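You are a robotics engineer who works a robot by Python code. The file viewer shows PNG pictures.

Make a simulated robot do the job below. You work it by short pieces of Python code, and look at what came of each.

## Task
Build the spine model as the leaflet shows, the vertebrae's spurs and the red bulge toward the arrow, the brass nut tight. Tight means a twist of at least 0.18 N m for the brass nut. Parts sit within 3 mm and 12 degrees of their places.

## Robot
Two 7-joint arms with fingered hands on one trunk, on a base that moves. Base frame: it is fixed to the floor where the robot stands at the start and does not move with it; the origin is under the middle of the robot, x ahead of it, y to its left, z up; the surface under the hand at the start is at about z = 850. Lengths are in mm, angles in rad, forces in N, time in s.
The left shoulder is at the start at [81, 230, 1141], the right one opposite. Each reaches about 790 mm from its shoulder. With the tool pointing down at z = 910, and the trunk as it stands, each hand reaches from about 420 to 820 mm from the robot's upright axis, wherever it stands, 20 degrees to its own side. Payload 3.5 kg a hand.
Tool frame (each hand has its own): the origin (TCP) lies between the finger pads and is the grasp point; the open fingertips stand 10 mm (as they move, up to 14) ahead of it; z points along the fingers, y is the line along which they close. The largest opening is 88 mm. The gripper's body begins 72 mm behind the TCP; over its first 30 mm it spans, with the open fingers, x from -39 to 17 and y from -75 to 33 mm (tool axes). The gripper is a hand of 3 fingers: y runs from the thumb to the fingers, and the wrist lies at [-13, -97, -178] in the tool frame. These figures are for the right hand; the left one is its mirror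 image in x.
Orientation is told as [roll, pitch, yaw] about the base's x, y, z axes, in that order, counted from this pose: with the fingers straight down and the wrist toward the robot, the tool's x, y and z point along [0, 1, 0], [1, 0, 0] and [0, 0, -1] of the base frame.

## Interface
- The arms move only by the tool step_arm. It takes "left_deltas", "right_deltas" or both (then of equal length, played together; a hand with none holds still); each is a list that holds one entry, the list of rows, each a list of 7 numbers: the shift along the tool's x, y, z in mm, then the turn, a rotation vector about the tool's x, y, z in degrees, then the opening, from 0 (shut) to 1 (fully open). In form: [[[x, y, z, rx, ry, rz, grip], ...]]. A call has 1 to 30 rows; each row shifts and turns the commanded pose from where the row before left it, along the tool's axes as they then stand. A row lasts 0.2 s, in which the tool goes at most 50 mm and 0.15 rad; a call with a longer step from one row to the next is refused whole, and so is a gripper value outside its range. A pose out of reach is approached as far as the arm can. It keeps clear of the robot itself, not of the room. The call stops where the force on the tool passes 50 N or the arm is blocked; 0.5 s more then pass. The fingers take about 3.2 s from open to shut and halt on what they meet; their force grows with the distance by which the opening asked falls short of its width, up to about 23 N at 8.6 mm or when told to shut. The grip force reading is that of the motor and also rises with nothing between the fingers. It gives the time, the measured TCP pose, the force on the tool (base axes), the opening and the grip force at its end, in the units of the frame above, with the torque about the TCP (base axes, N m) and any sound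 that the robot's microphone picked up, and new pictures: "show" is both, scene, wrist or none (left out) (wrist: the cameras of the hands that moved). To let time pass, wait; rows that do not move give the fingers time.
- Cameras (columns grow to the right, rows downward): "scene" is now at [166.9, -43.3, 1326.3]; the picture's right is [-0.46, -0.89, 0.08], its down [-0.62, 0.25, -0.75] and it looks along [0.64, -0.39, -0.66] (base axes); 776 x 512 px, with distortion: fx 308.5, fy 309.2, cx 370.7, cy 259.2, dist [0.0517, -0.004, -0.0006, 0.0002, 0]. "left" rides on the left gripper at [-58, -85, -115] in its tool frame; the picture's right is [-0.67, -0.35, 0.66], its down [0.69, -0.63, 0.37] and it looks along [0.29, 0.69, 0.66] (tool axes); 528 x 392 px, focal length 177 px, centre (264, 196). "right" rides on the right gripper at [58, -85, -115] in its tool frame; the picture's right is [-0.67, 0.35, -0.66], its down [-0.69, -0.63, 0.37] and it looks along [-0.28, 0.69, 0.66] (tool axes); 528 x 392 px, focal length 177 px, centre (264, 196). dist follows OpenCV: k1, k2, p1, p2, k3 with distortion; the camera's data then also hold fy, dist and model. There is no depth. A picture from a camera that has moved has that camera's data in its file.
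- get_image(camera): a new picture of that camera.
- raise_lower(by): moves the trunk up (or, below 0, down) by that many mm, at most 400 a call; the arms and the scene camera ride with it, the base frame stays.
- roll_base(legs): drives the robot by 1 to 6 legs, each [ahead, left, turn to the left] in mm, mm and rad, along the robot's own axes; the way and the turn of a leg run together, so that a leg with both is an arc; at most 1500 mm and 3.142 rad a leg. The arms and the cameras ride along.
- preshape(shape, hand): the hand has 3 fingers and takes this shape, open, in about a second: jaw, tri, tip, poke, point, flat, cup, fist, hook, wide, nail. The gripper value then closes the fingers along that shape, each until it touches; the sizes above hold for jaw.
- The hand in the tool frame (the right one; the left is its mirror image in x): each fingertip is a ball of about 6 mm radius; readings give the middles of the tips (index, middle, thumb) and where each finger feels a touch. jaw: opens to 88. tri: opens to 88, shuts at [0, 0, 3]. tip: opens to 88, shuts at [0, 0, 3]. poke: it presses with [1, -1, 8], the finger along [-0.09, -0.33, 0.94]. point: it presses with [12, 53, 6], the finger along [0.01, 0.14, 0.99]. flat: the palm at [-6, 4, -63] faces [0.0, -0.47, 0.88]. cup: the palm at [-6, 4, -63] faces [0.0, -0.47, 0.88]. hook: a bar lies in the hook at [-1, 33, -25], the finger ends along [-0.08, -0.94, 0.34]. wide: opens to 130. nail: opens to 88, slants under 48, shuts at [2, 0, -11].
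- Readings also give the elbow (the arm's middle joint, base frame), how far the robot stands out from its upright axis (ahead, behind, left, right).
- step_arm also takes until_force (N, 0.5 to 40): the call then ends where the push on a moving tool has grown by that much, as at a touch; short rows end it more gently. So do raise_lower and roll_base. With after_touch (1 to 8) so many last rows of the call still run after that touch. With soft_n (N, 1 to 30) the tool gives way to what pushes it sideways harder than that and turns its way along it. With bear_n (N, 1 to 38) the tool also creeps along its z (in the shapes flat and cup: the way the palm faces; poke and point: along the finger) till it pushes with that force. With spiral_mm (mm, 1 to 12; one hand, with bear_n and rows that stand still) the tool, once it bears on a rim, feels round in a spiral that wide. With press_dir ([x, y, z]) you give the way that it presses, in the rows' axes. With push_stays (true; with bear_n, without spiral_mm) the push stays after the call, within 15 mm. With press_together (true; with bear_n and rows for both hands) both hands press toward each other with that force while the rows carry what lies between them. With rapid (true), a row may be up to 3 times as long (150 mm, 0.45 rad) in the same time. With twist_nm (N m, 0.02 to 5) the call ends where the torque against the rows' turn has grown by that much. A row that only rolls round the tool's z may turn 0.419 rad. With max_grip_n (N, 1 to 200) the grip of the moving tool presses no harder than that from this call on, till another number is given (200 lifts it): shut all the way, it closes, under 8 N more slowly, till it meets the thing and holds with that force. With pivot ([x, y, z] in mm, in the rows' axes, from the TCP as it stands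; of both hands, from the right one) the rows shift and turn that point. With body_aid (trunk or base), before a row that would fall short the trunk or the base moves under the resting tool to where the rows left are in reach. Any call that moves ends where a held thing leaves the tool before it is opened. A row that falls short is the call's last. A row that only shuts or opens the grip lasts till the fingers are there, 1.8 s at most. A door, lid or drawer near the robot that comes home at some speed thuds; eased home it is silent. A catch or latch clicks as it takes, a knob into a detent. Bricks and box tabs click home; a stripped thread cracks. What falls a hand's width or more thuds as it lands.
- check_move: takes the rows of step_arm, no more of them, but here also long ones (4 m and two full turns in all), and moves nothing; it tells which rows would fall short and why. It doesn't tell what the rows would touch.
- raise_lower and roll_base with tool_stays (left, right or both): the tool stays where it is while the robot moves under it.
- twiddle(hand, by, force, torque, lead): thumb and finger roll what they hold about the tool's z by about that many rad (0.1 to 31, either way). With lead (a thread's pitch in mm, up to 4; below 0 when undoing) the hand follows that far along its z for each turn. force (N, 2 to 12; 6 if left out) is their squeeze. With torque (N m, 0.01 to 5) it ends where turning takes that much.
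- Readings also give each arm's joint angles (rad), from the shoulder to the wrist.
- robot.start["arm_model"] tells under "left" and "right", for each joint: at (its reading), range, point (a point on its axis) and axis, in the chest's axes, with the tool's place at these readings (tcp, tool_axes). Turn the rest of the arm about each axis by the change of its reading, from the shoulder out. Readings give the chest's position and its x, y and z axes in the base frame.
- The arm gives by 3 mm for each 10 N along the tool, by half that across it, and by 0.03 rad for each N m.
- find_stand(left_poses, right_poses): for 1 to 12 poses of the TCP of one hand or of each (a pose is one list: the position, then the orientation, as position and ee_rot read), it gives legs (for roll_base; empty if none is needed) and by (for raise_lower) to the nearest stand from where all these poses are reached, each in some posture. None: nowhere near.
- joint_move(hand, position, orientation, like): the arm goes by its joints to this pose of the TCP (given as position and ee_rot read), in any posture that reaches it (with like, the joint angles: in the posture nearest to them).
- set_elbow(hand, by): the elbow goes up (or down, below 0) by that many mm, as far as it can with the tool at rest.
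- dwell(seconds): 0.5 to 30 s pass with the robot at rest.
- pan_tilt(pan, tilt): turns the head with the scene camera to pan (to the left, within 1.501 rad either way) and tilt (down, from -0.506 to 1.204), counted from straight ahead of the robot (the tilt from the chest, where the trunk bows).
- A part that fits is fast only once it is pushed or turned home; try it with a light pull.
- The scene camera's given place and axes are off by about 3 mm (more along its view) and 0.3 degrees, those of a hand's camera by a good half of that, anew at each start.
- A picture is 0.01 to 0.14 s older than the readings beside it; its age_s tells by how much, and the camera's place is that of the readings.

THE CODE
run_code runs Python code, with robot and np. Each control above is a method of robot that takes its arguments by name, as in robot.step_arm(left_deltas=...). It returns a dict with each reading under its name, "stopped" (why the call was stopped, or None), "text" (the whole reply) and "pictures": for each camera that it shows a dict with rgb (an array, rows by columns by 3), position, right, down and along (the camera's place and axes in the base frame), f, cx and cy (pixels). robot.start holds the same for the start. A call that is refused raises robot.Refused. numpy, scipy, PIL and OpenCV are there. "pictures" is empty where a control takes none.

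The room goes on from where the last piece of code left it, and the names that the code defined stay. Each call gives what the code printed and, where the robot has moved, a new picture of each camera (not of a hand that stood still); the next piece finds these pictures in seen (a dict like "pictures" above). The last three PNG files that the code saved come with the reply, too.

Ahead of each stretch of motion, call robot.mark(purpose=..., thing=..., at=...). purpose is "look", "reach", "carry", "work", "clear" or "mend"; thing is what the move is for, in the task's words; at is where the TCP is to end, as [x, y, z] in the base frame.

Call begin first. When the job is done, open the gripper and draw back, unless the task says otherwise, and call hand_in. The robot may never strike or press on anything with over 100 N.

Request:
begin()

```text
The code runs in /workdir/runs/start0.
time_s: 0.0
left_position: [493.2, -48.8, 1212.3]
left_ee_rot: [0.001, 0.002, 0.0]
left_ft_force: [-0.5, 0.9, 0.0]
left_ft_torque: [0.0, 0.01, 0.02]
left_grip_width: 87.7
left_grip_force: 0.0
left_shape: jaw
left_fingertips: [[-4.7, 49.3, 2.4], [8.9, 49.8, 2.9], [0.0, -49.4, 0.7]]
left_joint angles: [2.52, 0.653, -1.567, 1.435, -1.922, 1.735, -2.37]
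left_elbow: [289.8, 233.8, 1353.4]
right_position: [364.8, -375.6, 1198.7]
right_ee_rot: [0.0, -0.001, 0.0]
right_ft_force: [0.2, 0.1, 0.3]
right_ft_torque: [0.0, 0.0, 0.0]
right_grip_width: 87.8
right_grip_force: 0.0
right_shape: jaw
right_fingertips: [[4.6, 48.9, 1.9], [-8.8, 49.8, 2.6], [-0.9, -50.2, 1.9]]
right_joint angles: [0.955, 2.541, -0.419, 2.044, 2.677, -1.236, 0.606]
right_elbow: [-12.3, -432.0, 1326.6]
trunk travel left (down, up): [-194.0, 261.0]
robot x, y, heading: [0.9, 0.8, -0.003]
stands out: [558.0, 230.0, 302.0, 507.0]
chest position: [26.7, -1.3, 1115.0]
chest axes: [[0.9834, 0.0003, -0.1817], [0.0, 1.0, 0.0014], [0.1817, -0.0014, 0.9834]]
head pan, tilt: [-0.482, 0.562]
at 0 s; pictures: scene, right, left
```

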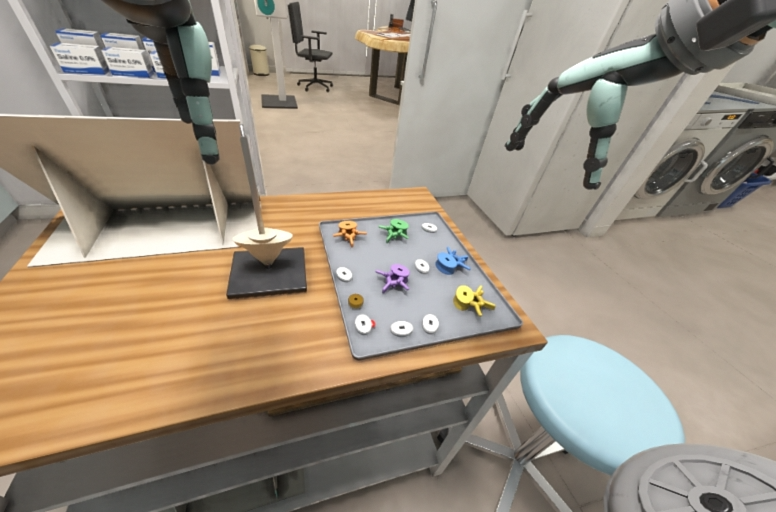

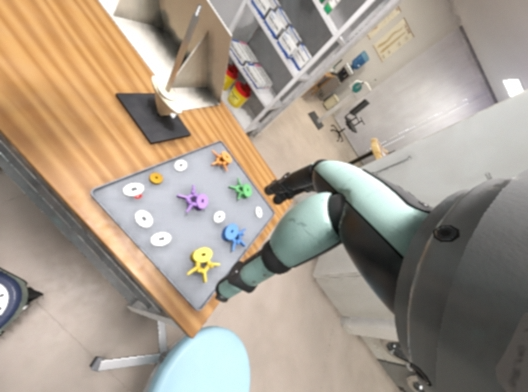

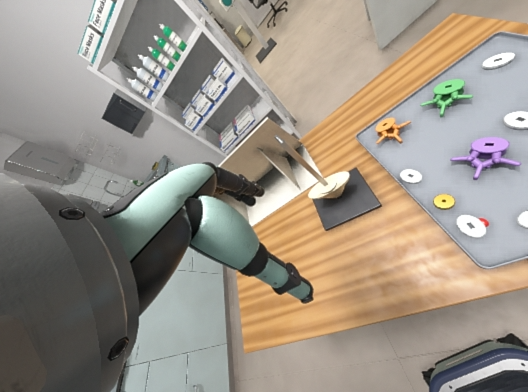

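```python
import cv2, json
from PIL import Image
print(robot.start.keys())
print(robot.start['text'])
for k,p in robot.start['pictures'].items():
    print(k,{a:b for a,b in p.items() if a!='rgb'})
print(robot.start['arm_model'])
def save(img,name,box=None,s=3):
    if box: img=img[box[1]:box[3],box[0]:box[2]]
    Image.fromarray(cv2.resize(img,None,fx=s,fy=s,interpolation=cv2.INTER_CUBIC)).save(name)
P=robot.start['pictures']
save(P['scene']['rgb'],'a.png',(300,190,560,380),5)
save(P['scene']['rgb'],'b.png',(0,90,330,320),4)
save(P['left']['rgb'],'c.png',(200,0,528,290),4)
```

```text
dict_keys(['stopped', 'text', 'time_s', 'left_position', 'left_ee_rot', 'left_ft_force', 'left_ft_torque', 'left_grip_width', 'left_grip_force', 'left_shape', 'left_fingertips', 'left_joint angles', 'left_elbow', 'right_position', 'right_ee_rot', 'right_ft_force', 'right_ft_torque', 'right_grip_width', 'right_grip_force', 'right_shape', 'right_fingertips', 'right_joint angles', 'right_elbow', 'trunk travel left (down, up)', 'robot x, y, heading', 'stands out', 'chest position', 'chest axes', 'head pan, tilt', 'pictures', 'arm_model'])
time_s: 0.0
left_position: [493.2, -48.8, 1212.3]
left_ee_rot: [0.001, 0.002, 0.0]
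left_ft_force: [-0.5, 0.9, 0.0]
left_ft_torque: [0.0, 0.01, 0.02]
left_grip_width: 87.7
left_grip_force: 0.0
left_shape: jaw
left_fingertips: [[-4.7, 49.3, 2.4], [8.9, 49.8, 2.9], [0.0, -49.4, 0.7]]
left_joint angles: [2.52, 0.653, -1.567, 1.435, -1.922, 1.735, -2.37]
left_elbow: [289.8, 233.8, 1353.4]
right_position: [364.8, -375.6, 1198.7]
right_ee_rot: [0.0, -0.001, 0.0]
right_ft_force: [0.2, 0.1, 0.3]
right_ft_torque: [0.0, 0.0, 0.0]
right_grip_width: 87.8
right_grip_force: 0.0
right_shape: jaw
right_fingertips: [[4.6, 48.9, 1.9], [-8.8, 49.8, 2.6], [-0.9, -50.2, 1.9]]
right_joint angles: [0.955, 2.541, -0.419, 2.044, 2.677, -1.236, 0.606]
right_elbow: [-12.3, -432.0, 1326.6]
trunk travel left (down, up): [-194.0, 261.0]
robot x, y, heading: [0.9, 0.8, -0.003]
stands out: [558.0, 230.0, 302.0, 507.0]
chest position: [26.7, -1.3, 1115.0]
chest axes: [[0.9834, 0.0003, -0.1817], [0.0, 1.0, 0.0014], [0.1817, -0.0014, 0.9834]]
head pan, tilt: [-0.482, 0.562]
scene {'position': array([ 166.9,  -43.3, 1326.3]), 'right': array([-0.4553, -0.8865,  0.0829]), 'down': array([-0.6179,  0.2476, -0.7463]), 'along': array([ 0.641 , -0.391 , -0.6605]), 'f': 308.5, 'cx': 370.7, 'cy': 259.2, 'fy': 309.2, 'dist': array([ 0.0517, -0.004 , -0.0006,  0.0002,  0.    ]), 'model': 'radial', 'age_s': 0.022}
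right {'position': array([ 280.9, -318.1, 1313.9]), 'right': array([ 0.3485, -0.6713,  0.6541]), 'down': array([-0.6306, -0.6842, -0.3662]), 'along': array([ 0.6935, -0.2849, -0.6618]), 'f': 177.1, 'cx': 264.0, 'cy': 196.0, 'age_s': 0.023}
left {'position': array([ 408.8, -106.3, 1326.8]), 'right': array([-0.35  , -0.6687, -0.6561]), 'down': array([-0.6294,  0.6865, -0.364 ]), 'along': array([ 0.6937,  0.2856, -0.6612]), 'f': 177.1, 'cx': 264.0, 'cy': 196.0, 'age_s': 0.048}
{'left': {'at': [2.52095, 0.65275, -1.56765, 1.43466, -1.92126, 1.73486, -2.36928], 'range': [[-1.15192, 2.96706], [-0.40143, 2.56563], [-2.56563, 2.56563], [0.03491, 2.51327], [-2.86234, 2.86234], [-2.86234, 2.86234], [-3.00197, 3.00197]], 'point': [[37.2, 174.6, 0.6], [48.7, 231.3, 35.0], [97.8, 240.8, 110.3], [218.1, 234.8, 285.6], [257.6, 154.1, 319.3], [310.1, -31.9, 340.3], [350.7, -32.0, 303.2]], 'axis': [[0.0005, -0.9557, -0.2942], [-0.8149, -0.1709, 0.5538], [-0.5437, -0.1055, -0.8326], [0.8155, 0.1678, -0.5538], [-0.2701, 0.9568, -0.1078], [0.0388, 0.6219, 0.7822], [-0.7378, 0.0013, 0.675]], 'slides': [False, False, False, False, False, False, False], 'tcp': [437.9, -44.9, 183.2], 'tool_axes': [[0.0, 1.0, -0.002], [0.9831, 0.0004, 0.183], [0.183, -0.0019, -0.9831]]}, 'right': {'at': [0.95435, 2.54068, -0.41958, 2.04413, 2.67699, -1.23552, 0.60528], 'range': [[-1.15192, 2.96706], [-0.40143, 2.56563], [-2.56563, 2.56563], [0.03491, 2.51327], [-2.86234, 2.86234], [-2.86234, 2.86234], [-3.00197, 3.00197]], 'point': [[37.1, -171.5, 1.1], [53.3, -236.4, 9.2], [7.4, -294.4, 61.1], [-77.0, -431.8, 199.8], [5.6, -428.7, 248.5], [186.8, -384.9, 303.6], [227.4, -385.0, 266.5]], 'axis': [[-0.001, -0.9549, 0.2968], [-0.5764, -0.242, -0.7805], [-0.5081, -0.6419, 0.5743], [-0.3497, 0.7631, 0.5436], [0.9322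, 0.2255, 0.283], [0.7007, -0.7129, 0.0273], [0.7382, -0.0018, -0.6745]], 'slides': [False, False, False, False, False, False, False], 'tcp': [314.7, -372.5, 146.5], 'tool_axes': [[0.0012, 1.0, -0.0014], [0.983, -0.0009, 0.1836], [0.1836, -0.0016, -0.983]]}}
at 0 s; pictures: a.png, b.png, c.png
```

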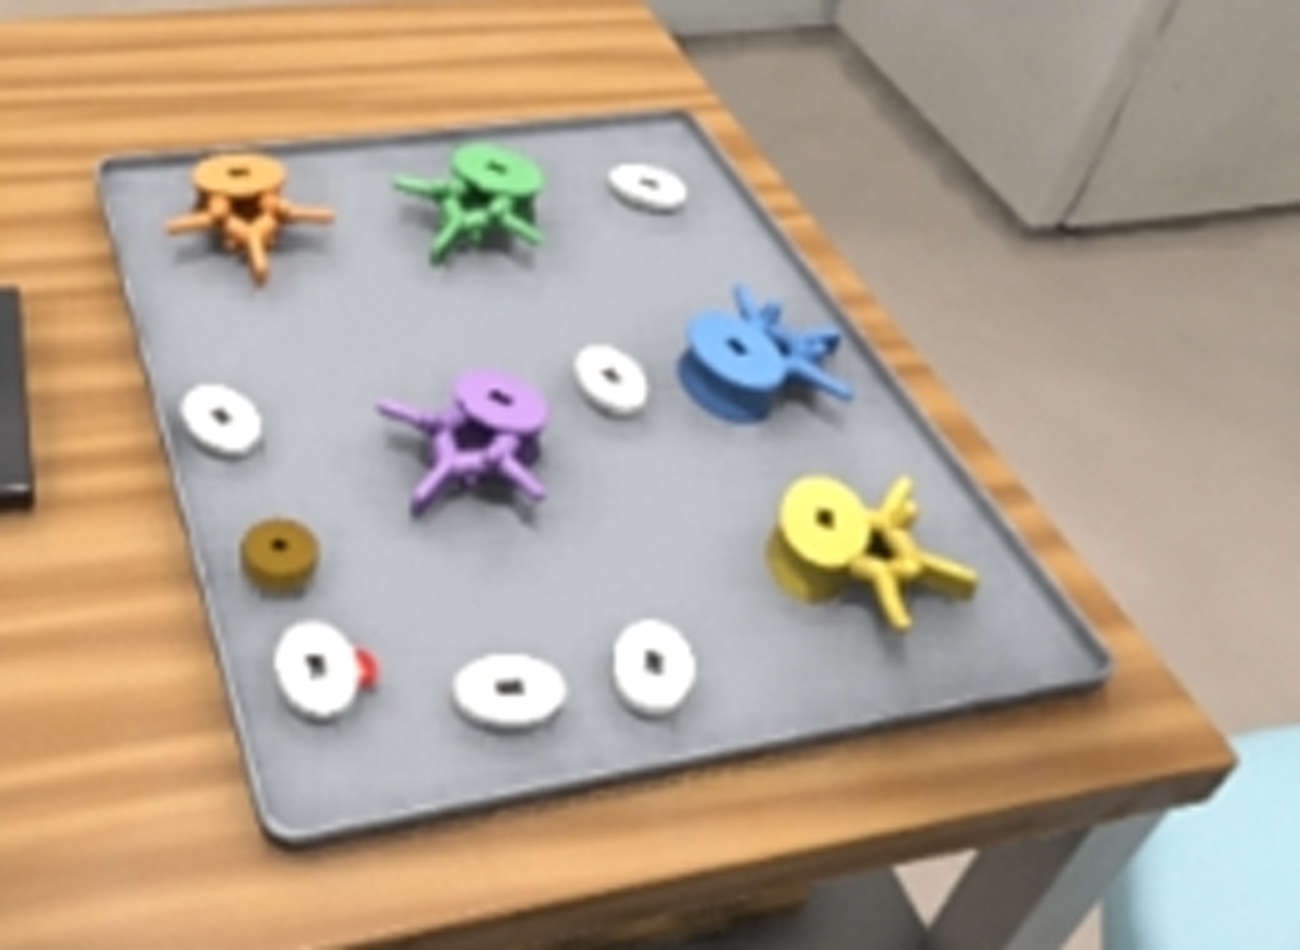

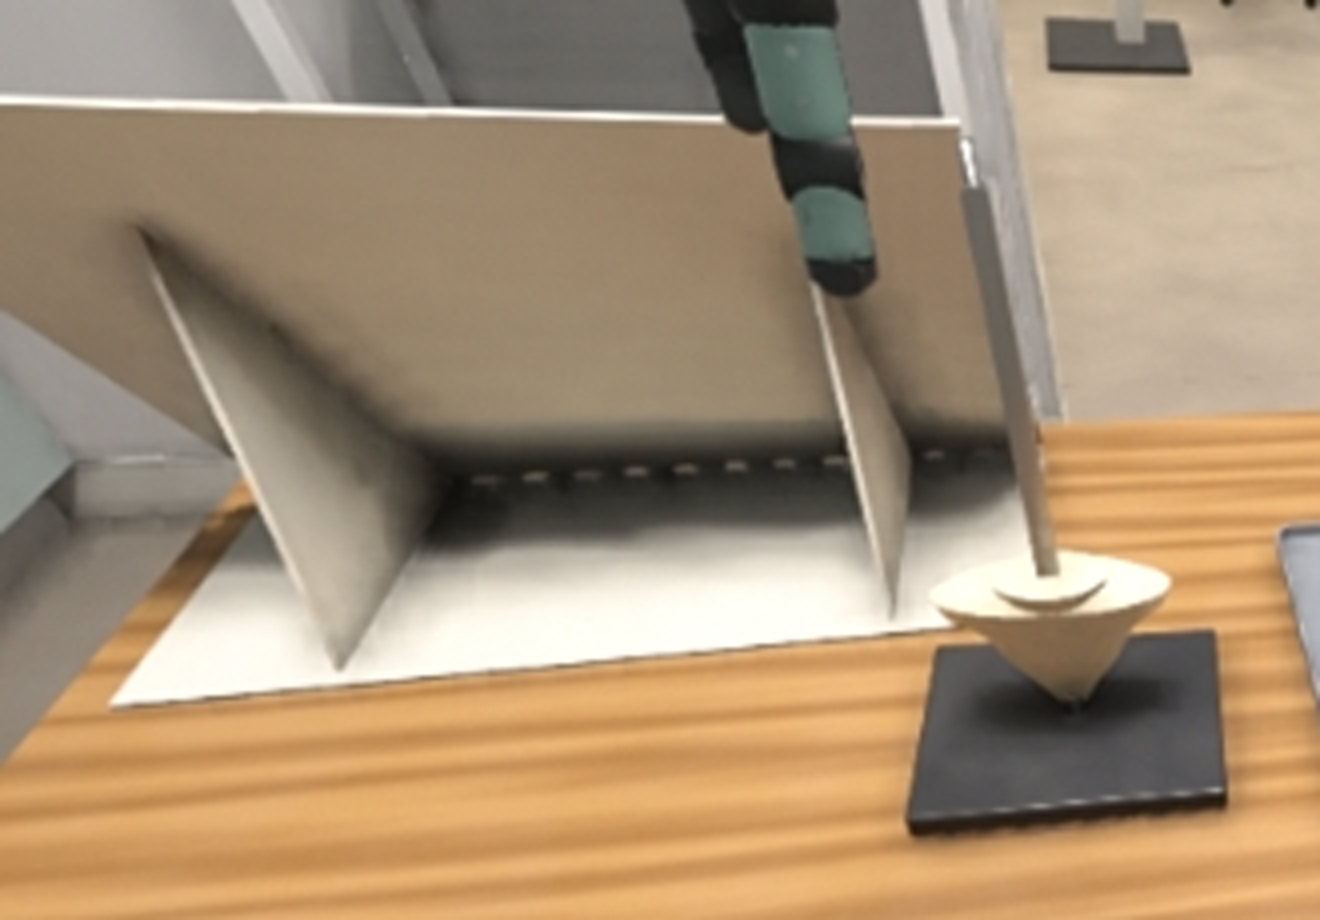

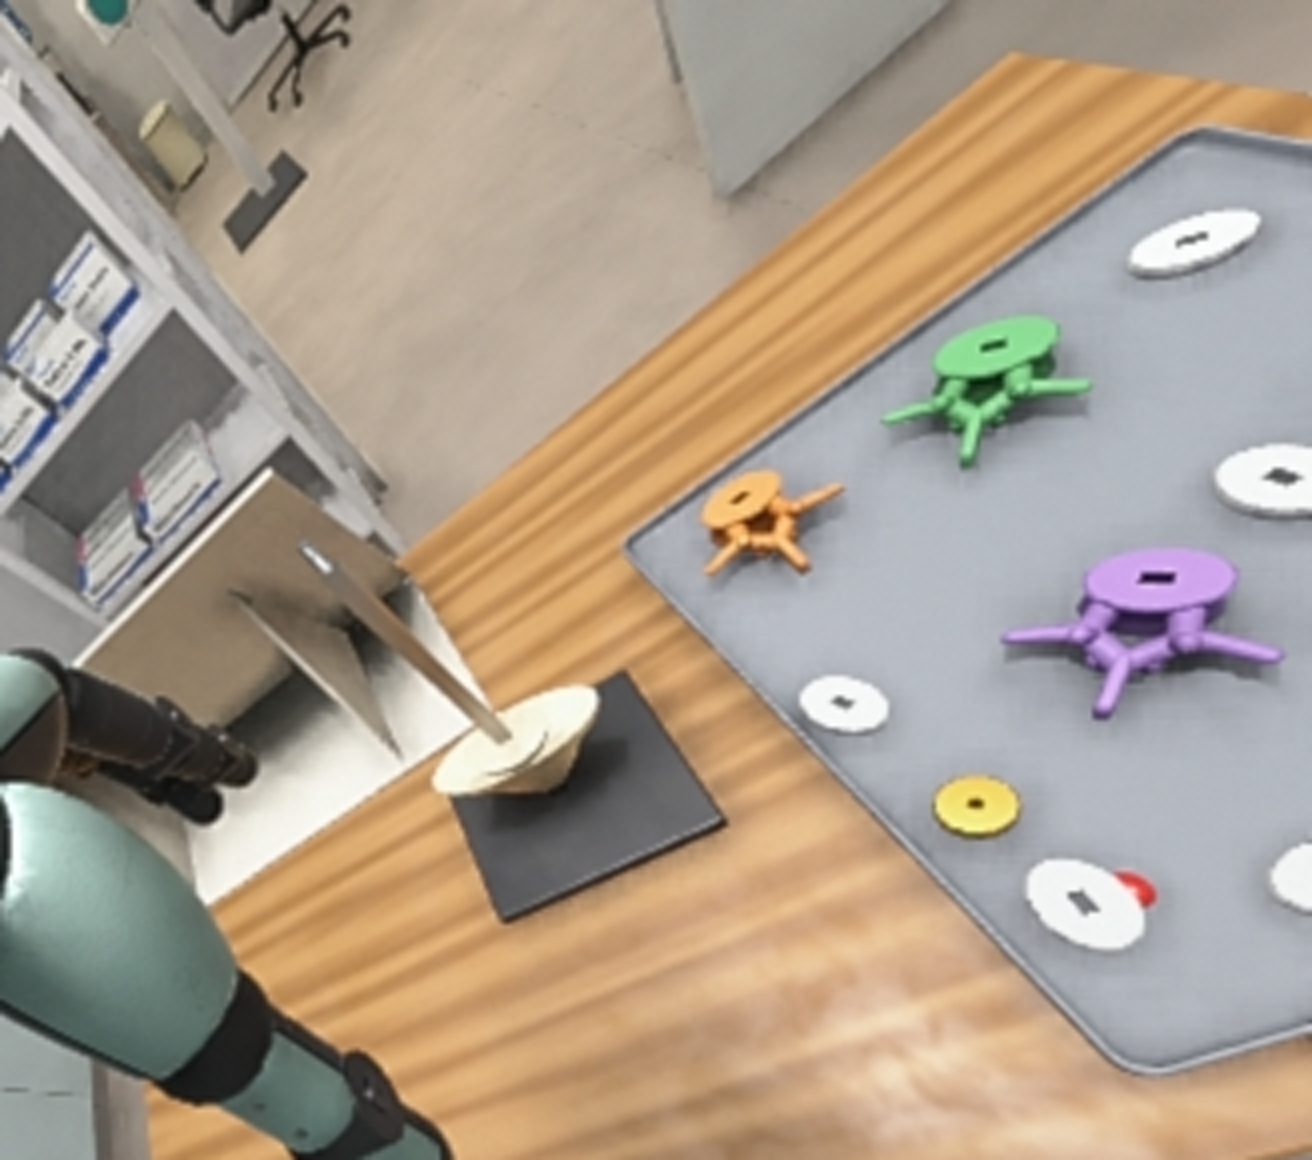

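```python
from scipy.spatial.transform import Rotation as Rot
def ray(p,u,v):
    fy=p.get('fy',p['f'])
    if 'dist' in p:
        K=np.array([[p['f'],0,p['cx']],[0,fy,p['cy']],[0,0,1]])
        x,y=cv2.undistortPoints(np.array([[[u,v]]],float),K,np.array(p['dist']))[0,0]
    else: x,y=(u-p['cx'])/p['f'],(v-p['cy'])/fy
    d=np.array(p['along'])+x*np.array(p['right'])+y*np.array(p['down'])
    return np.array(p['position'],float),d/np.linalg.norm(d)
def onz(p,u,v,z):
    o,d=ray(p,u,v); return o+d*(z-o[2])/d[2]
def proj(p,X):
    X=np.atleast_2d(np.array(X,float))-np.array(p['position'])
    z=X@np.array(p['along']); x=X@np.array(p['right'])/z; y=X@np.array(p['down'])/z
    if 'dist' in p:
        k1,k2,p1,p2,k3=p['dist']; r2=x*x+y*y; k=1+k1*r2+k2*r2*r2+k3*r2**3
        x,y=x*k+2*p1*x*y+p2*(r2+2*x*x), y*k+p1*(r2+2*y*y)+2*p2*x*y
    return np.stack([p['cx']+p['f']*x,p['cy']+p.get('fy',p['f'])*y],-1)
def tri(*obs):
    A=np.zeros((3,3));b=np.zeros(3);R=[]
    for p,u,v in obs:
        o,d=ray(p,u,v);M=np.eye(3)-np.outer(d,d);A+=M;b+=M@o;R.append((o,M))
    X=np.linalg.solve(A,b)
    return X.round(1),[round(float(np.linalg.norm(M@(X-o))),1) for o,M in R]
S,L,Rr=P['scene'],P['left'],P['right']
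def px(x,y,box,s): return box[0]+(x+.5)/s-.5, box[1]+(y+.5)/s-.5
a=lambda x,y:(S,*px(x,y,(300,190),5)); b=lambda x,y:(S,*px(x,y,(0,90),4)); c=lambda x,y:(L,*px(x,y,(200,0),4))
print('rod top',tri(b(963,140),c(304,546)))
print('rod shoulder',tri(b(975,188),c(328,572)))
print('rod base',tri(b(1046,574),c(505,738)))
print('base NL',tri(b(908,820),c(503,915)))
print('base NR',tri(b(1226,790),c(724,820)))
print('base FR',tri(b(1214,631),c(622,672)))
print('leaf top R',tri(b(958,122),c(270,470)))
print('nut',tri(a(279,545),c(975,803)))
print('red disc',tri(a(316,664),c(1084,902)))
print('purple',tri(a(501,398),c(1157,577)))
print('green',tri(a(497,167),c(993,345)))
print('orange',tri(a(238,172),c(740,497)))
print('table far right',tri((S,427,187),c(1012,54)))
for n,uv in dict(nr=(547,341),fr=(427,187),nl=(0,466),leafNL=(28,266),leafFR=(254,201)).items(): print(n,onz(S,*uv,850).round())
save(Rr['rgb'],'a.png',(90,0,290,180),6)
save(Rr['rgb'],'b.png',(80,130,290,320),6)
```

```text
rod top (array([ 675.4, -103.3, 1151.4]), [0.1, 0.1])
rod shoulder (array([ 670.8, -103. , 1136.1]), [0.5, 0.5])
rod base (array([ 673.6, -102.9,  953.5]), [0.9, 0.9])
base NL (array([634.4, -16.7, 856.8]), [1.4, 1.4])
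base NR (array([ 588.8, -157. ,  864.3]), [0.2, 0.2])
base FR (array([ 711.8, -190.1,  862.7]), [0.7, 0.7])
leaf top R (array([ 820.3, -119.8, 1109.7]), [0.1, 0.1])
nut (array([ 520.4, -234.7,  867.1]), [0.6, 0.6])
red disc (array([ 465.6, -224.4,  864. ]), [0.7, 0.7])
purple (array([ 549.2, -352.7,  878.8]), [0.8, 0.8])
green (array([ 698.4, -440.7,  878.9]), [0.8, 0.8])
orange (array([ 741.6, -315.3,  878. ]), [1.0, 1.0])
table far right (array([ 890.3, -670.5,  839.2]), [1.1, 1.1])
nr [ 300. -529.  850.]
fr [ 875. -658.  850.]
nl [466. 252. 850.]
leafNL [858. 300. 850.]
leafFR [ 966. -134.  850.]
at 0 s; pictures: a.png, b.png
```

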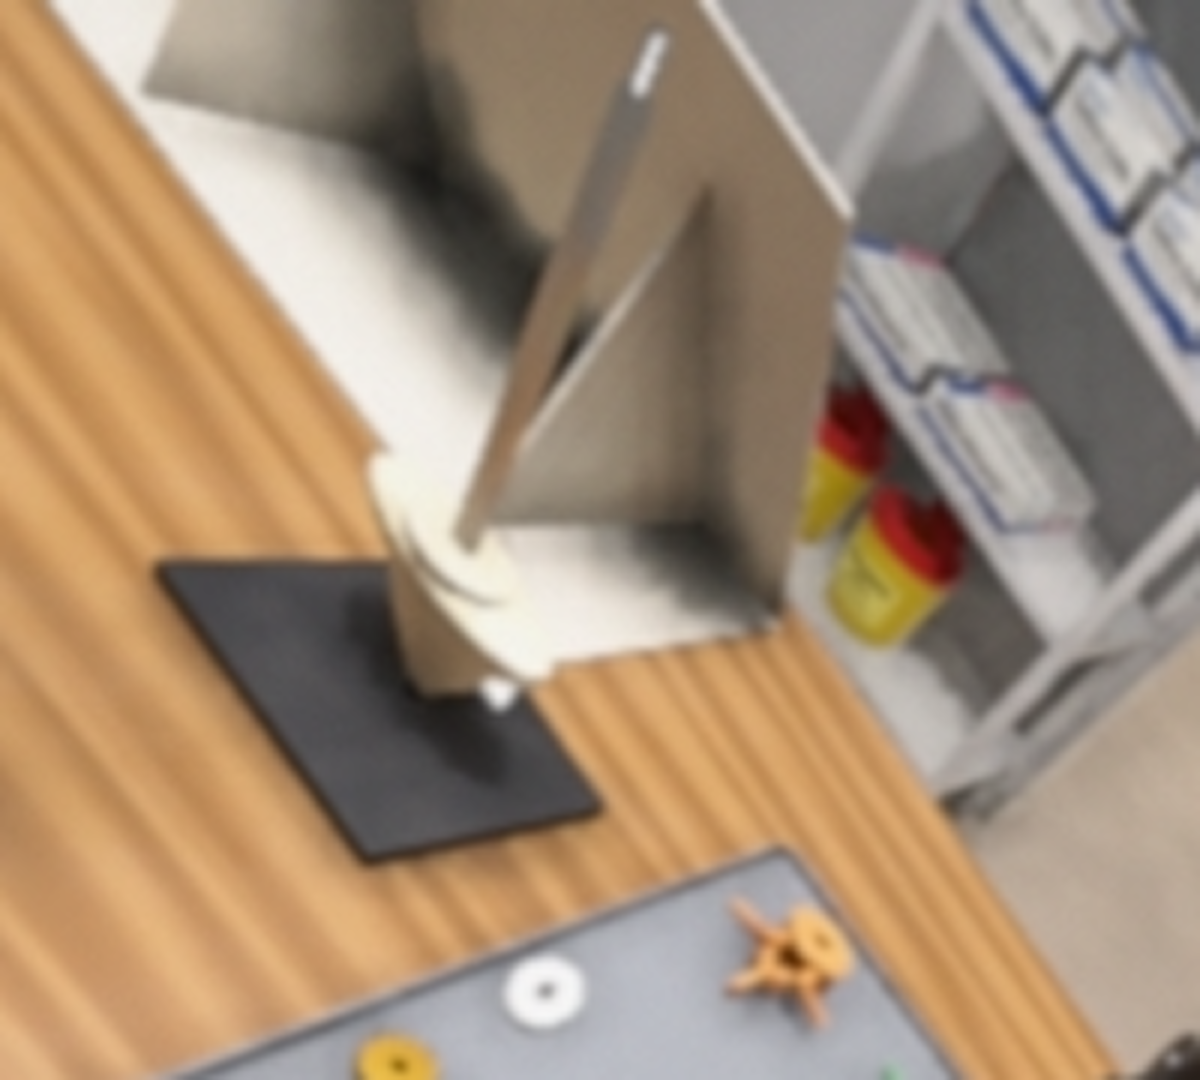

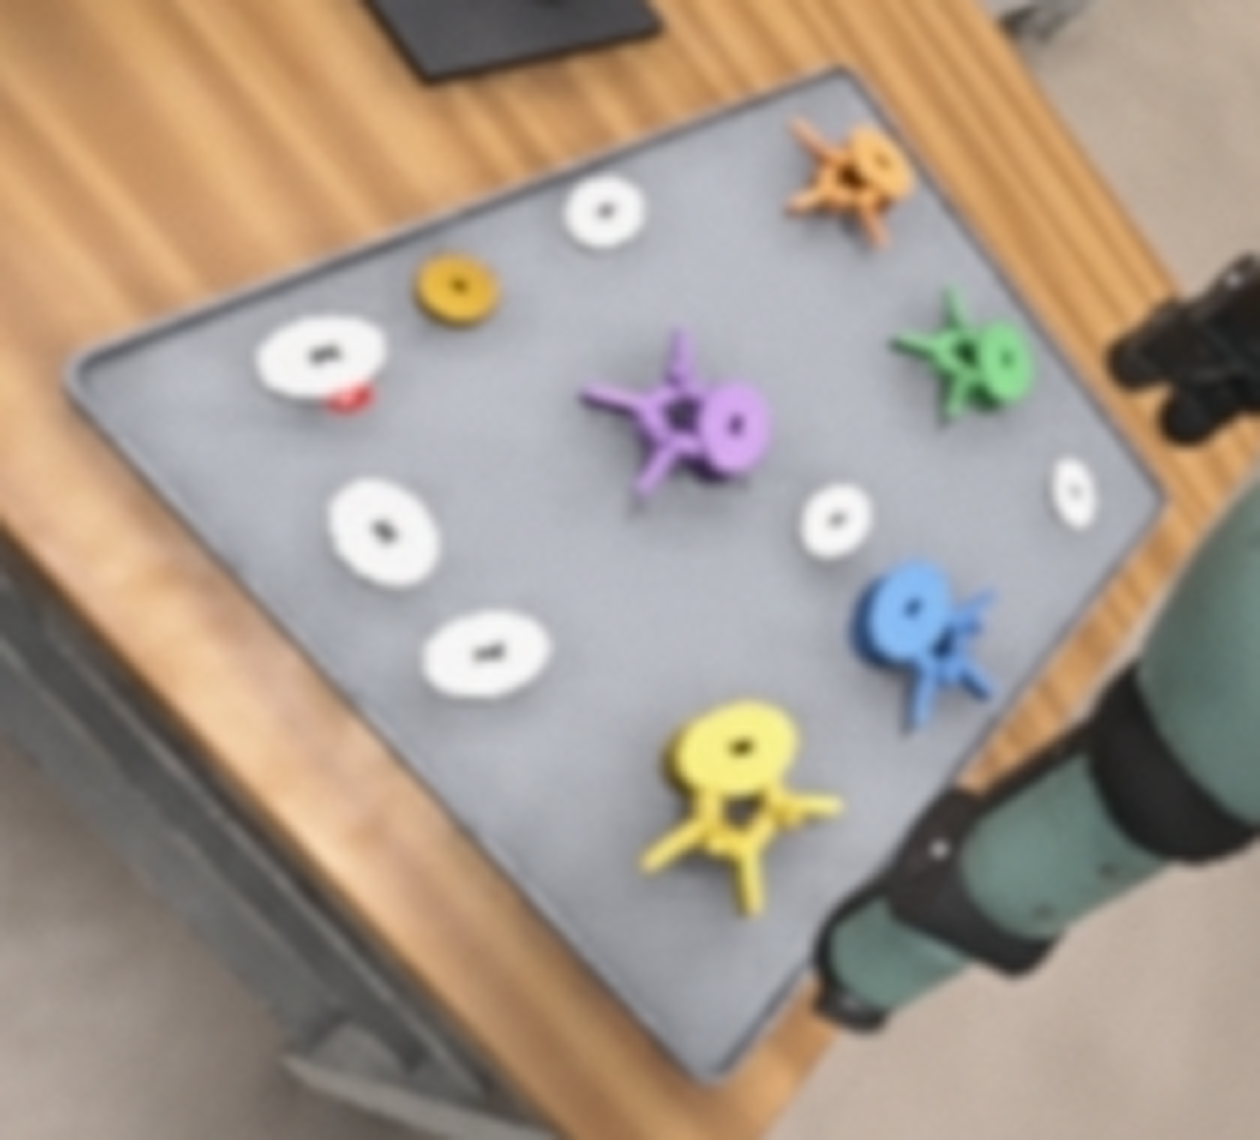

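```python
def ortho(p,z,xr,yr,res):
    xs=np.arange(xr[1],xr[0],-res); ys=np.arange(yr[1],yr[0],-res)
    X,Y=np.meshgrid(xs,ys,indexing='ij')
    pts=np.stack([X.ravel(),Y.ravel(),np.full(X.size,z)],-1)
    uv=proj(p,pts); zz=(pts-p['position'])@p['along']
    d=pts-p['position']; bad=(zz<=0)|(zz/np.linalg.norm(d,axis=1)<0.42)
    uv[bad]=-100
    m=uv.reshape(*X.shape,2).astype(np.float32)
    return cv2.remap(p['rgb'],m[...,0],m[...,1],cv2.INTER_CUBIC)
def grid(im,xr,yr,res,st):
    im=im.copy()
    for x in range(int(np.ceil(xr[0]/st)*st),int(xr[1])+1,st):
        r=int((xr[1]-x)/res); cv2.line(im,(0,r),(im.shape[1],r),(255,0,0),1); cv2.putText(im,str(x),(2,r-2),0,0.4,(255,255,0))
    for y in range(int(np.ceil(yr[0]/st)*st),int(yr[1])+1,st):
        cc=int((yr[1]-y)/res); cv2.line(im,(cc,0),(cc,im.shape[0]),(255,0,0),1); cv2.putText(im,str(y),(cc+2,12),0,0.4,(255,255,0))
    return im
xr,yr=(-800,3200),(-2400,2400)
for n,p in (('a',S),('b',L),('c',Rr)):
    Image.fromarray(grid(ortho(p,0,xr,yr,5),xr,yr,5,500)).save(n+'.png')
```

```text
at 0 s; pictures: a.png, b.png, c.png
```

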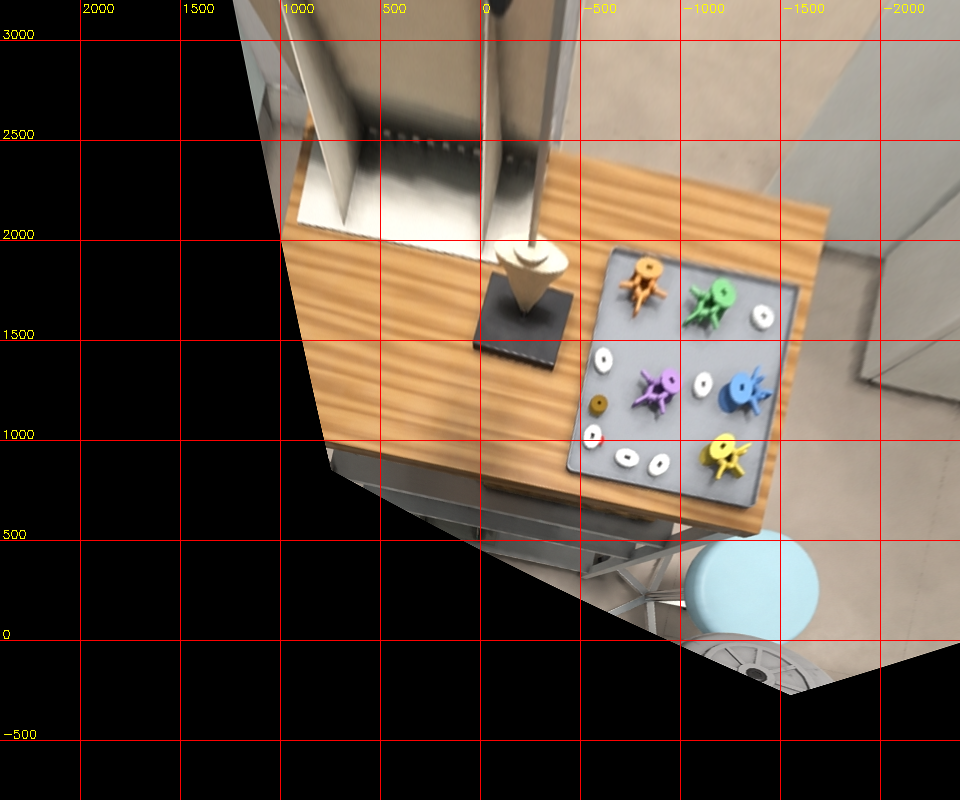

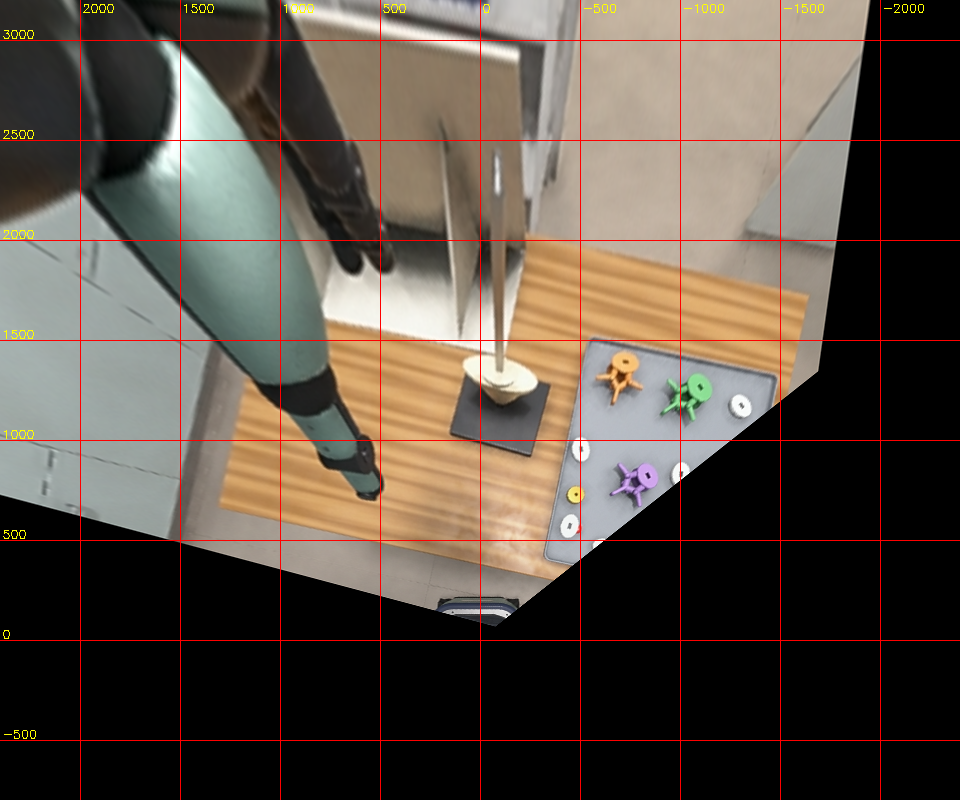

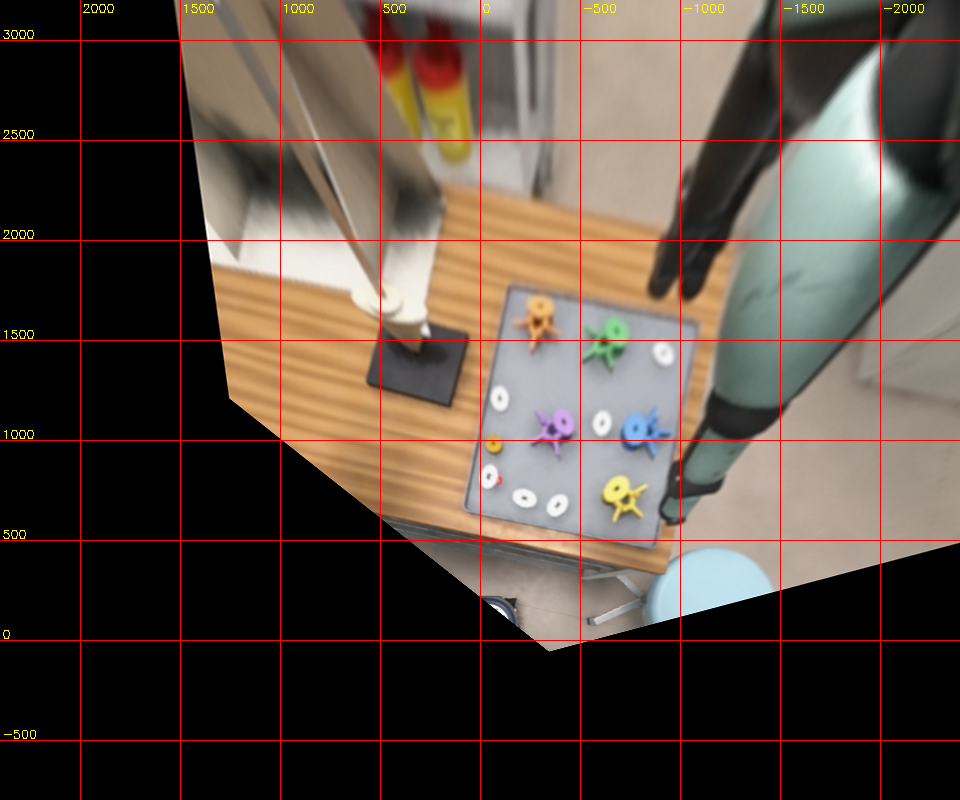

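```python
save(L['rgb'],'a.png',(380,270,528,392),6)
save(Rr['rgb'],'b.png',(0,190,200,392),5)
xr,yr=(380,800),(-620,20)
Image.fromarray(grid(ortho(S,862,xr,yr,.5),xr,yr,.5,100)).save('c.png')
print(tri((L,420,371),(Rr,30,290)))
```

```text
(array([ 399. , -309.8, 1843.3]), [119.1, 119.1])
at 0 s; pictures: a.png, b.png, c.png
```

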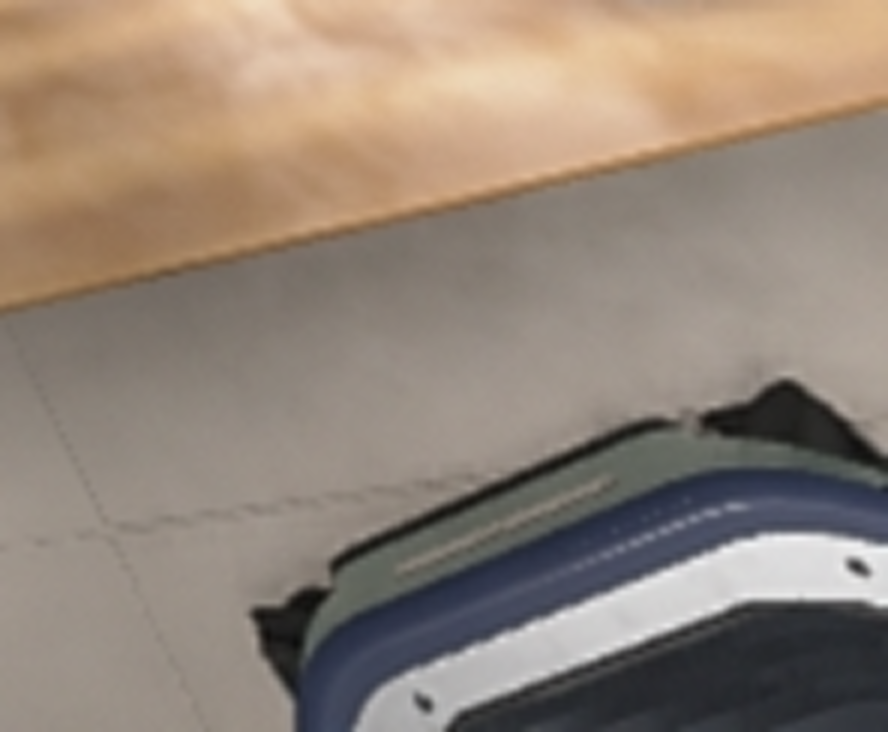

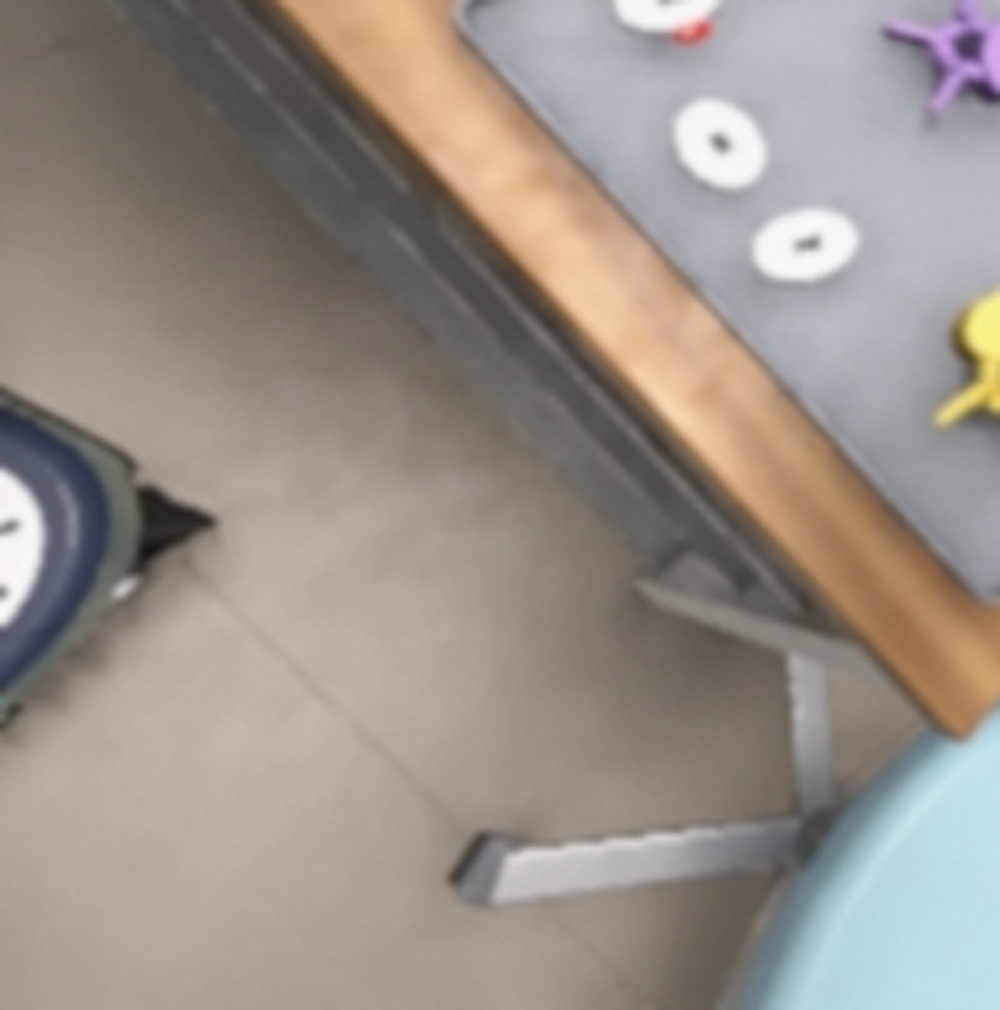

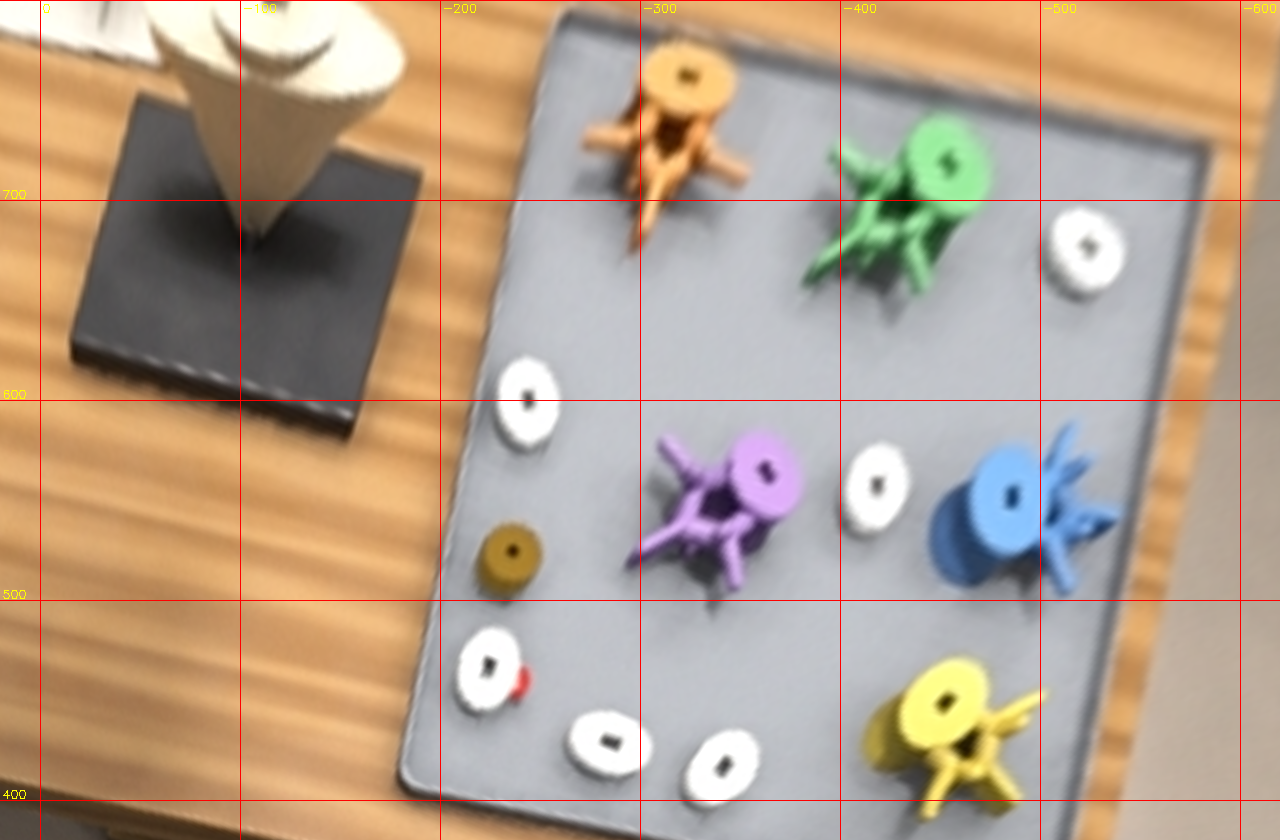

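```python
la=lambda x,y:(L,*px(x,y,(380,270),6)); rb=lambda x,y:(Rr,*px(x,y,(0,190),5))
print('wheel corner',tri(la(788,378),rb(217,520)))
print('front right',tri(la(672,418),rb(137,465)))
print('left wheel',onz(*la(250,610),90))
print('stool foot',onz(*rb(450,882),0),'table leg',onz(*rb(638,582),0))
print('table corner',tri(rb(965,738),(S,547,341)))
for uv in [(245,351),(528,286),(228,200)]: print(onz(L,*uv,850).round())
for uv in [(0,116),(239,120)]: print('leaf top',onz(S,*uv,1110).round())
AM=robot.start['arm_model']
R0=np.array([[0,1,0],[1,0,0],[0,0,-1]],float).T
def rpy2R(e): return Rot.from_euler('xyz',e).as_matrix()@R0
def R2rpy(R): return Rot.from_matrix(R@R0.T).as_euler('xyz')
def rv(ax,a):
    x,y,z=ax; K=np.array([[0,-z,y],[z,0,-x],[-y,x,0]]); return np.eye(3)+np.sin(a)*K+(1-np.cos(a))*K@K
MM={h:dict(at=np.array(m['at']),rng=np.array(m['range']),pt=np.array(m['point']),ax=np.array([np.array(a)/np.linalg.norm(a) for a in m['axis']]),tcp=np.array(m['tcp']),R=np.array(m['tool_axes']).T) for h,m in AM.items()}
def fk(h,q,chest):
    m=MM[h]; R=chest[1].copy(); t=chest[0].copy(); pts=[];axs=[]
    for i in range(7):
        pts.append(R@m['pt'][i]+t); axs.append(R@m['ax'][i])
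        Ri=rv(m['ax'][i],q[i]-m['at'][i]); t=t+R@(m['pt'][i]-Ri@m['pt'][i]); R=R@Ri
    return R@m['tcp']+t,R@m['R'],np.array(pts),np.array(axs)
def chest_of(r): return np.array(r['chest position'],float),np.array(r['chest axes'],float).T
st=robot.start
for h in ('left','right'):
    p,R,pts,_=fk(h,st[h+'_joint angles'],chest_of(st)); print(h,p.round(1),R2rpy(R).round(3)); print(pts.round())
```

```text
wheel corner (array([ 215.1, -186.4,   48.4]), [1.3, 1.3])
front right (array([ 223.8, -118.4,   80.1]), [1.4, 1.4])
left wheel [223.81818263 179.91310101  90.        ]
stool foot [  78.75034466 -540.54234914    0.        ] table leg [ 311.63997581 -498.36701109    0.        ]
table corner (array([ 300.5, -533. ,  846.1]), [0.3, 0.3])
[503. 396. 850.]
[ 370. -201.  850.]
[1076.  282.  850.]
leaf top [ 881.  208. 1110.]
leaf top [ 820. -120. 1110.]
left [ 490.7  -46.2 1215.3] [-0.    -0.001 -0.   ]
[[  63.  173. 1109.]
 [  81.  230. 1141.]
 [ 143.  239. 1206.]
 [ 293.  233. 1356.]
 [ 338.  153. 1382.]
 [ 394.  -33. 1393.]
 [ 427.  -34. 1349.]]
right [ 362.7 -373.8 1201.7] [-0.    -0.003 -0.001]
[[  63. -173. 1109.]
 [  81. -238. 1114.]
 [  45. -296. 1173.]
 [ -13. -433. 1325.]
 [  77. -430. 1358.]
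 [ 265. -386. 1379.]
 [ 299. -386. 1336.]]
at 0 s; pictures: none, as the robot has not moved
```

```python
def ik(h,p,R,chest,q0,it=60,mid=0.0):
    m=MM[h]; q=np.array(q0,float); lo,hi=m['rng'][:,0]+.03,m['rng'][:,1]-.03
    for k in range(it):
        P_,R_,pts,axs=fk(h,q,chest)
        e=np.r_[(p-P_)/300,Rot.from_matrix(R@R_.T).as_rotvec()]
        if np.abs(e).max()<1e-3 and (mid==0 or k>it//2): break
        J=np.vstack([np.cross(axs,P_-pts).T/300,axs.T])
        Ji=J.T@np.linalg.inv(J@J.T+1e-3*np.eye(6)); dq=Ji@e
        if mid and k<=it//2:
            u=(q-(lo+hi)/2)/((hi-lo)/2); dq-=mid*(np.eye(7)-Ji@J)@(u**5)
        n=np.abs(dq).max(); q=np.clip(q+dq*min(1,.4/n),lo,hi)
    return q,np.abs(e).max()
def Rz(d): return rv((0,0,1),np.radians(d))
def Rtool(psi,tilt=0): # world-up leans to tool +x by tilt
    return Rz(psi)@R0@rv((0,1,0),np.radians(tilt))
print(Rtool(0,26).T@[0,0,1])
C0=chest_of(st)
def chest_at(x,y,hd,dz=0): return Rz(hd)@C0[0]+[x,y,dz],Rz(hd)@C0[1]
rng=np.random.default_rng(0)
def sols(h,p,R,ch,n=8):
    out=[]
    for i in range(n):
        m=MM[h]; q0=m['at'] if i==0 else np.r_[m['at'][:4]+rng.normal(0,.5,4),rng.uniform(-2.5,2.5,3)]
        q,e=ik(h,np.array(p,float),R,ch,np.clip(q0,m['rng'][:,0],m['rng'][:,1]),mid=.3)
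        if e<2e-3: out.append((round(float(np.minimum(q-m['rng'][:,0],m['rng'][:,1]-q).min()),2),q.round(2),fk(h,q,ch)[2][3].round()))
    return sorted(out,key=lambda t:-t[0])
ch=chest_at(140,-30,-12.3)
for nm,p,psi in [('rod hi',(673,-103,1180),73),('rod lo',(673,-103,980),73),('rod hi',(673,-103,1180),50),('rod hi',(673,-103,1180),-17),('rod lo',(673,-103,960),-17),('rod hi',(673,-103,1180),-107),('rod lo',(673,-103,980),-107),
   ('orange',(741,-315,870),75),('orange',(741,-315,870),-105),('green',(698,-440,870),40),('green',(698,-440,870),-140),('purple',(549,-353,870),37),('purple',(549,-353,870),-143),('blue',(535,-467,870),-10),('yellow',(437,-435,870),-45),('red',(466,-224,860),-10),('dfar',(676,-524,860),-55),('dnear',(428,-285,860),-15),('dnear2',(416,-341,860),45),('dl',(600,-244,860),90),('dl',(600,-244,860),-90)]:
    s_=sols('right',p,Rtool(psi,26),ch)
    w=np.array(p)+Rtool(psi,26)@[-13,-97,-178]; sh=fk('right',MM['right']['at'],ch)[2][1]
    print(nm,psi,round(np.linalg.norm(w-sh)),s_[:1])
```

```text
[ 0.43837115  0.         -0.89879405]
rod hi 73 606 []
rod lo 73 565 [(0.82, array([ 1.69,  0.44, -1.17,  0.86, -1.42,  1.68,  2.  ]), array([ 470., -343., 1121.]))]
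rod hi 50 558 [(0.5, array([ 2.18,  0.68, -1.56,  0.98, -0.92,  1.45,  2.51]), array([ 428., -361., 1274.]))]
rod hi -17 460 [(0.71, array([ 2.26,  0.84, -1.45,  1.63, -1.97,  1.32, -1.88]), array([ 393., -396., 1304.]))]
rod lo -17 404 [(0.66, array([ 1.32,  0.56, -0.9 ,  1.85,  1.22, -1.72,  2.13]), array([ 432., -407., 1031.]))]
rod hi -107 580 [(0.36, array([ 2.6 ,  0.1 , -2.09,  0.79, -1.95,  2.39, -1.41]), array([ 392., -164., 1316.]))]
rod lo -107 536 [(0.48, array([ 2.3 ,  0.08, -2.  ,  1.11, -1.95,  2.03, -0.75]), array([ 443., -187., 1242.]))]
orange 75 658 []
orange -105 525 [(0.52, array([ 1.91,  0.45, -2.05,  1.17, -2.24,  1.69, -0.73]), array([ 470., -332., 1168.]))]
green 40 597 []
green -140 554 [(0.52, array([ 1.81,  0.56, -2.05,  0.93, -2.19,  1.98, -0.72]), array([ 462., -372., 1145.]))]
purple 37 421 [(0.69, array([ 0.64,  1.04, -0.35,  1.73,  2.17, -1.5 ,  0.21]), array([ 247., -540.,  982.]))]
purple -143 418 []
blue -10 375 [(0.58, array([ 0.31,  1.54, -0.37,  1.93,  1.74, -0.67,  0.68]), array([ 148., -581., 1093.]))]
yellow -45 222 []
red -10 212 []
dfar -55 447 [(0.91, array([ 0.75,  1.08, -0.5 ,  1.6 ,  1.01, -1.27,  1.84]), array([ 264., -543., 1001.]))]
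dnear -15 187 []
dnear2 45 326 [(0.38, array([ 0.28,  1.45, -0.35,  2.14,  2.31, -1.13, -0.11]), array([ 148., -578., 1065.]))]
dl 90 534 [(1.07, array([ 1.46,  0.73, -1.35,  1.1 , -1.39,  1.76,  1.51]), array([ 426., -438., 1077.]))]
dl -90 380 [(0.56, array([ 1.81,  0.64, -1.81,  1.95,  1.8 , -2.1 , -2.29]), array([ 454., -390., 1157.]))]
at 0 s; pictures: none, as the robot has not moved
```

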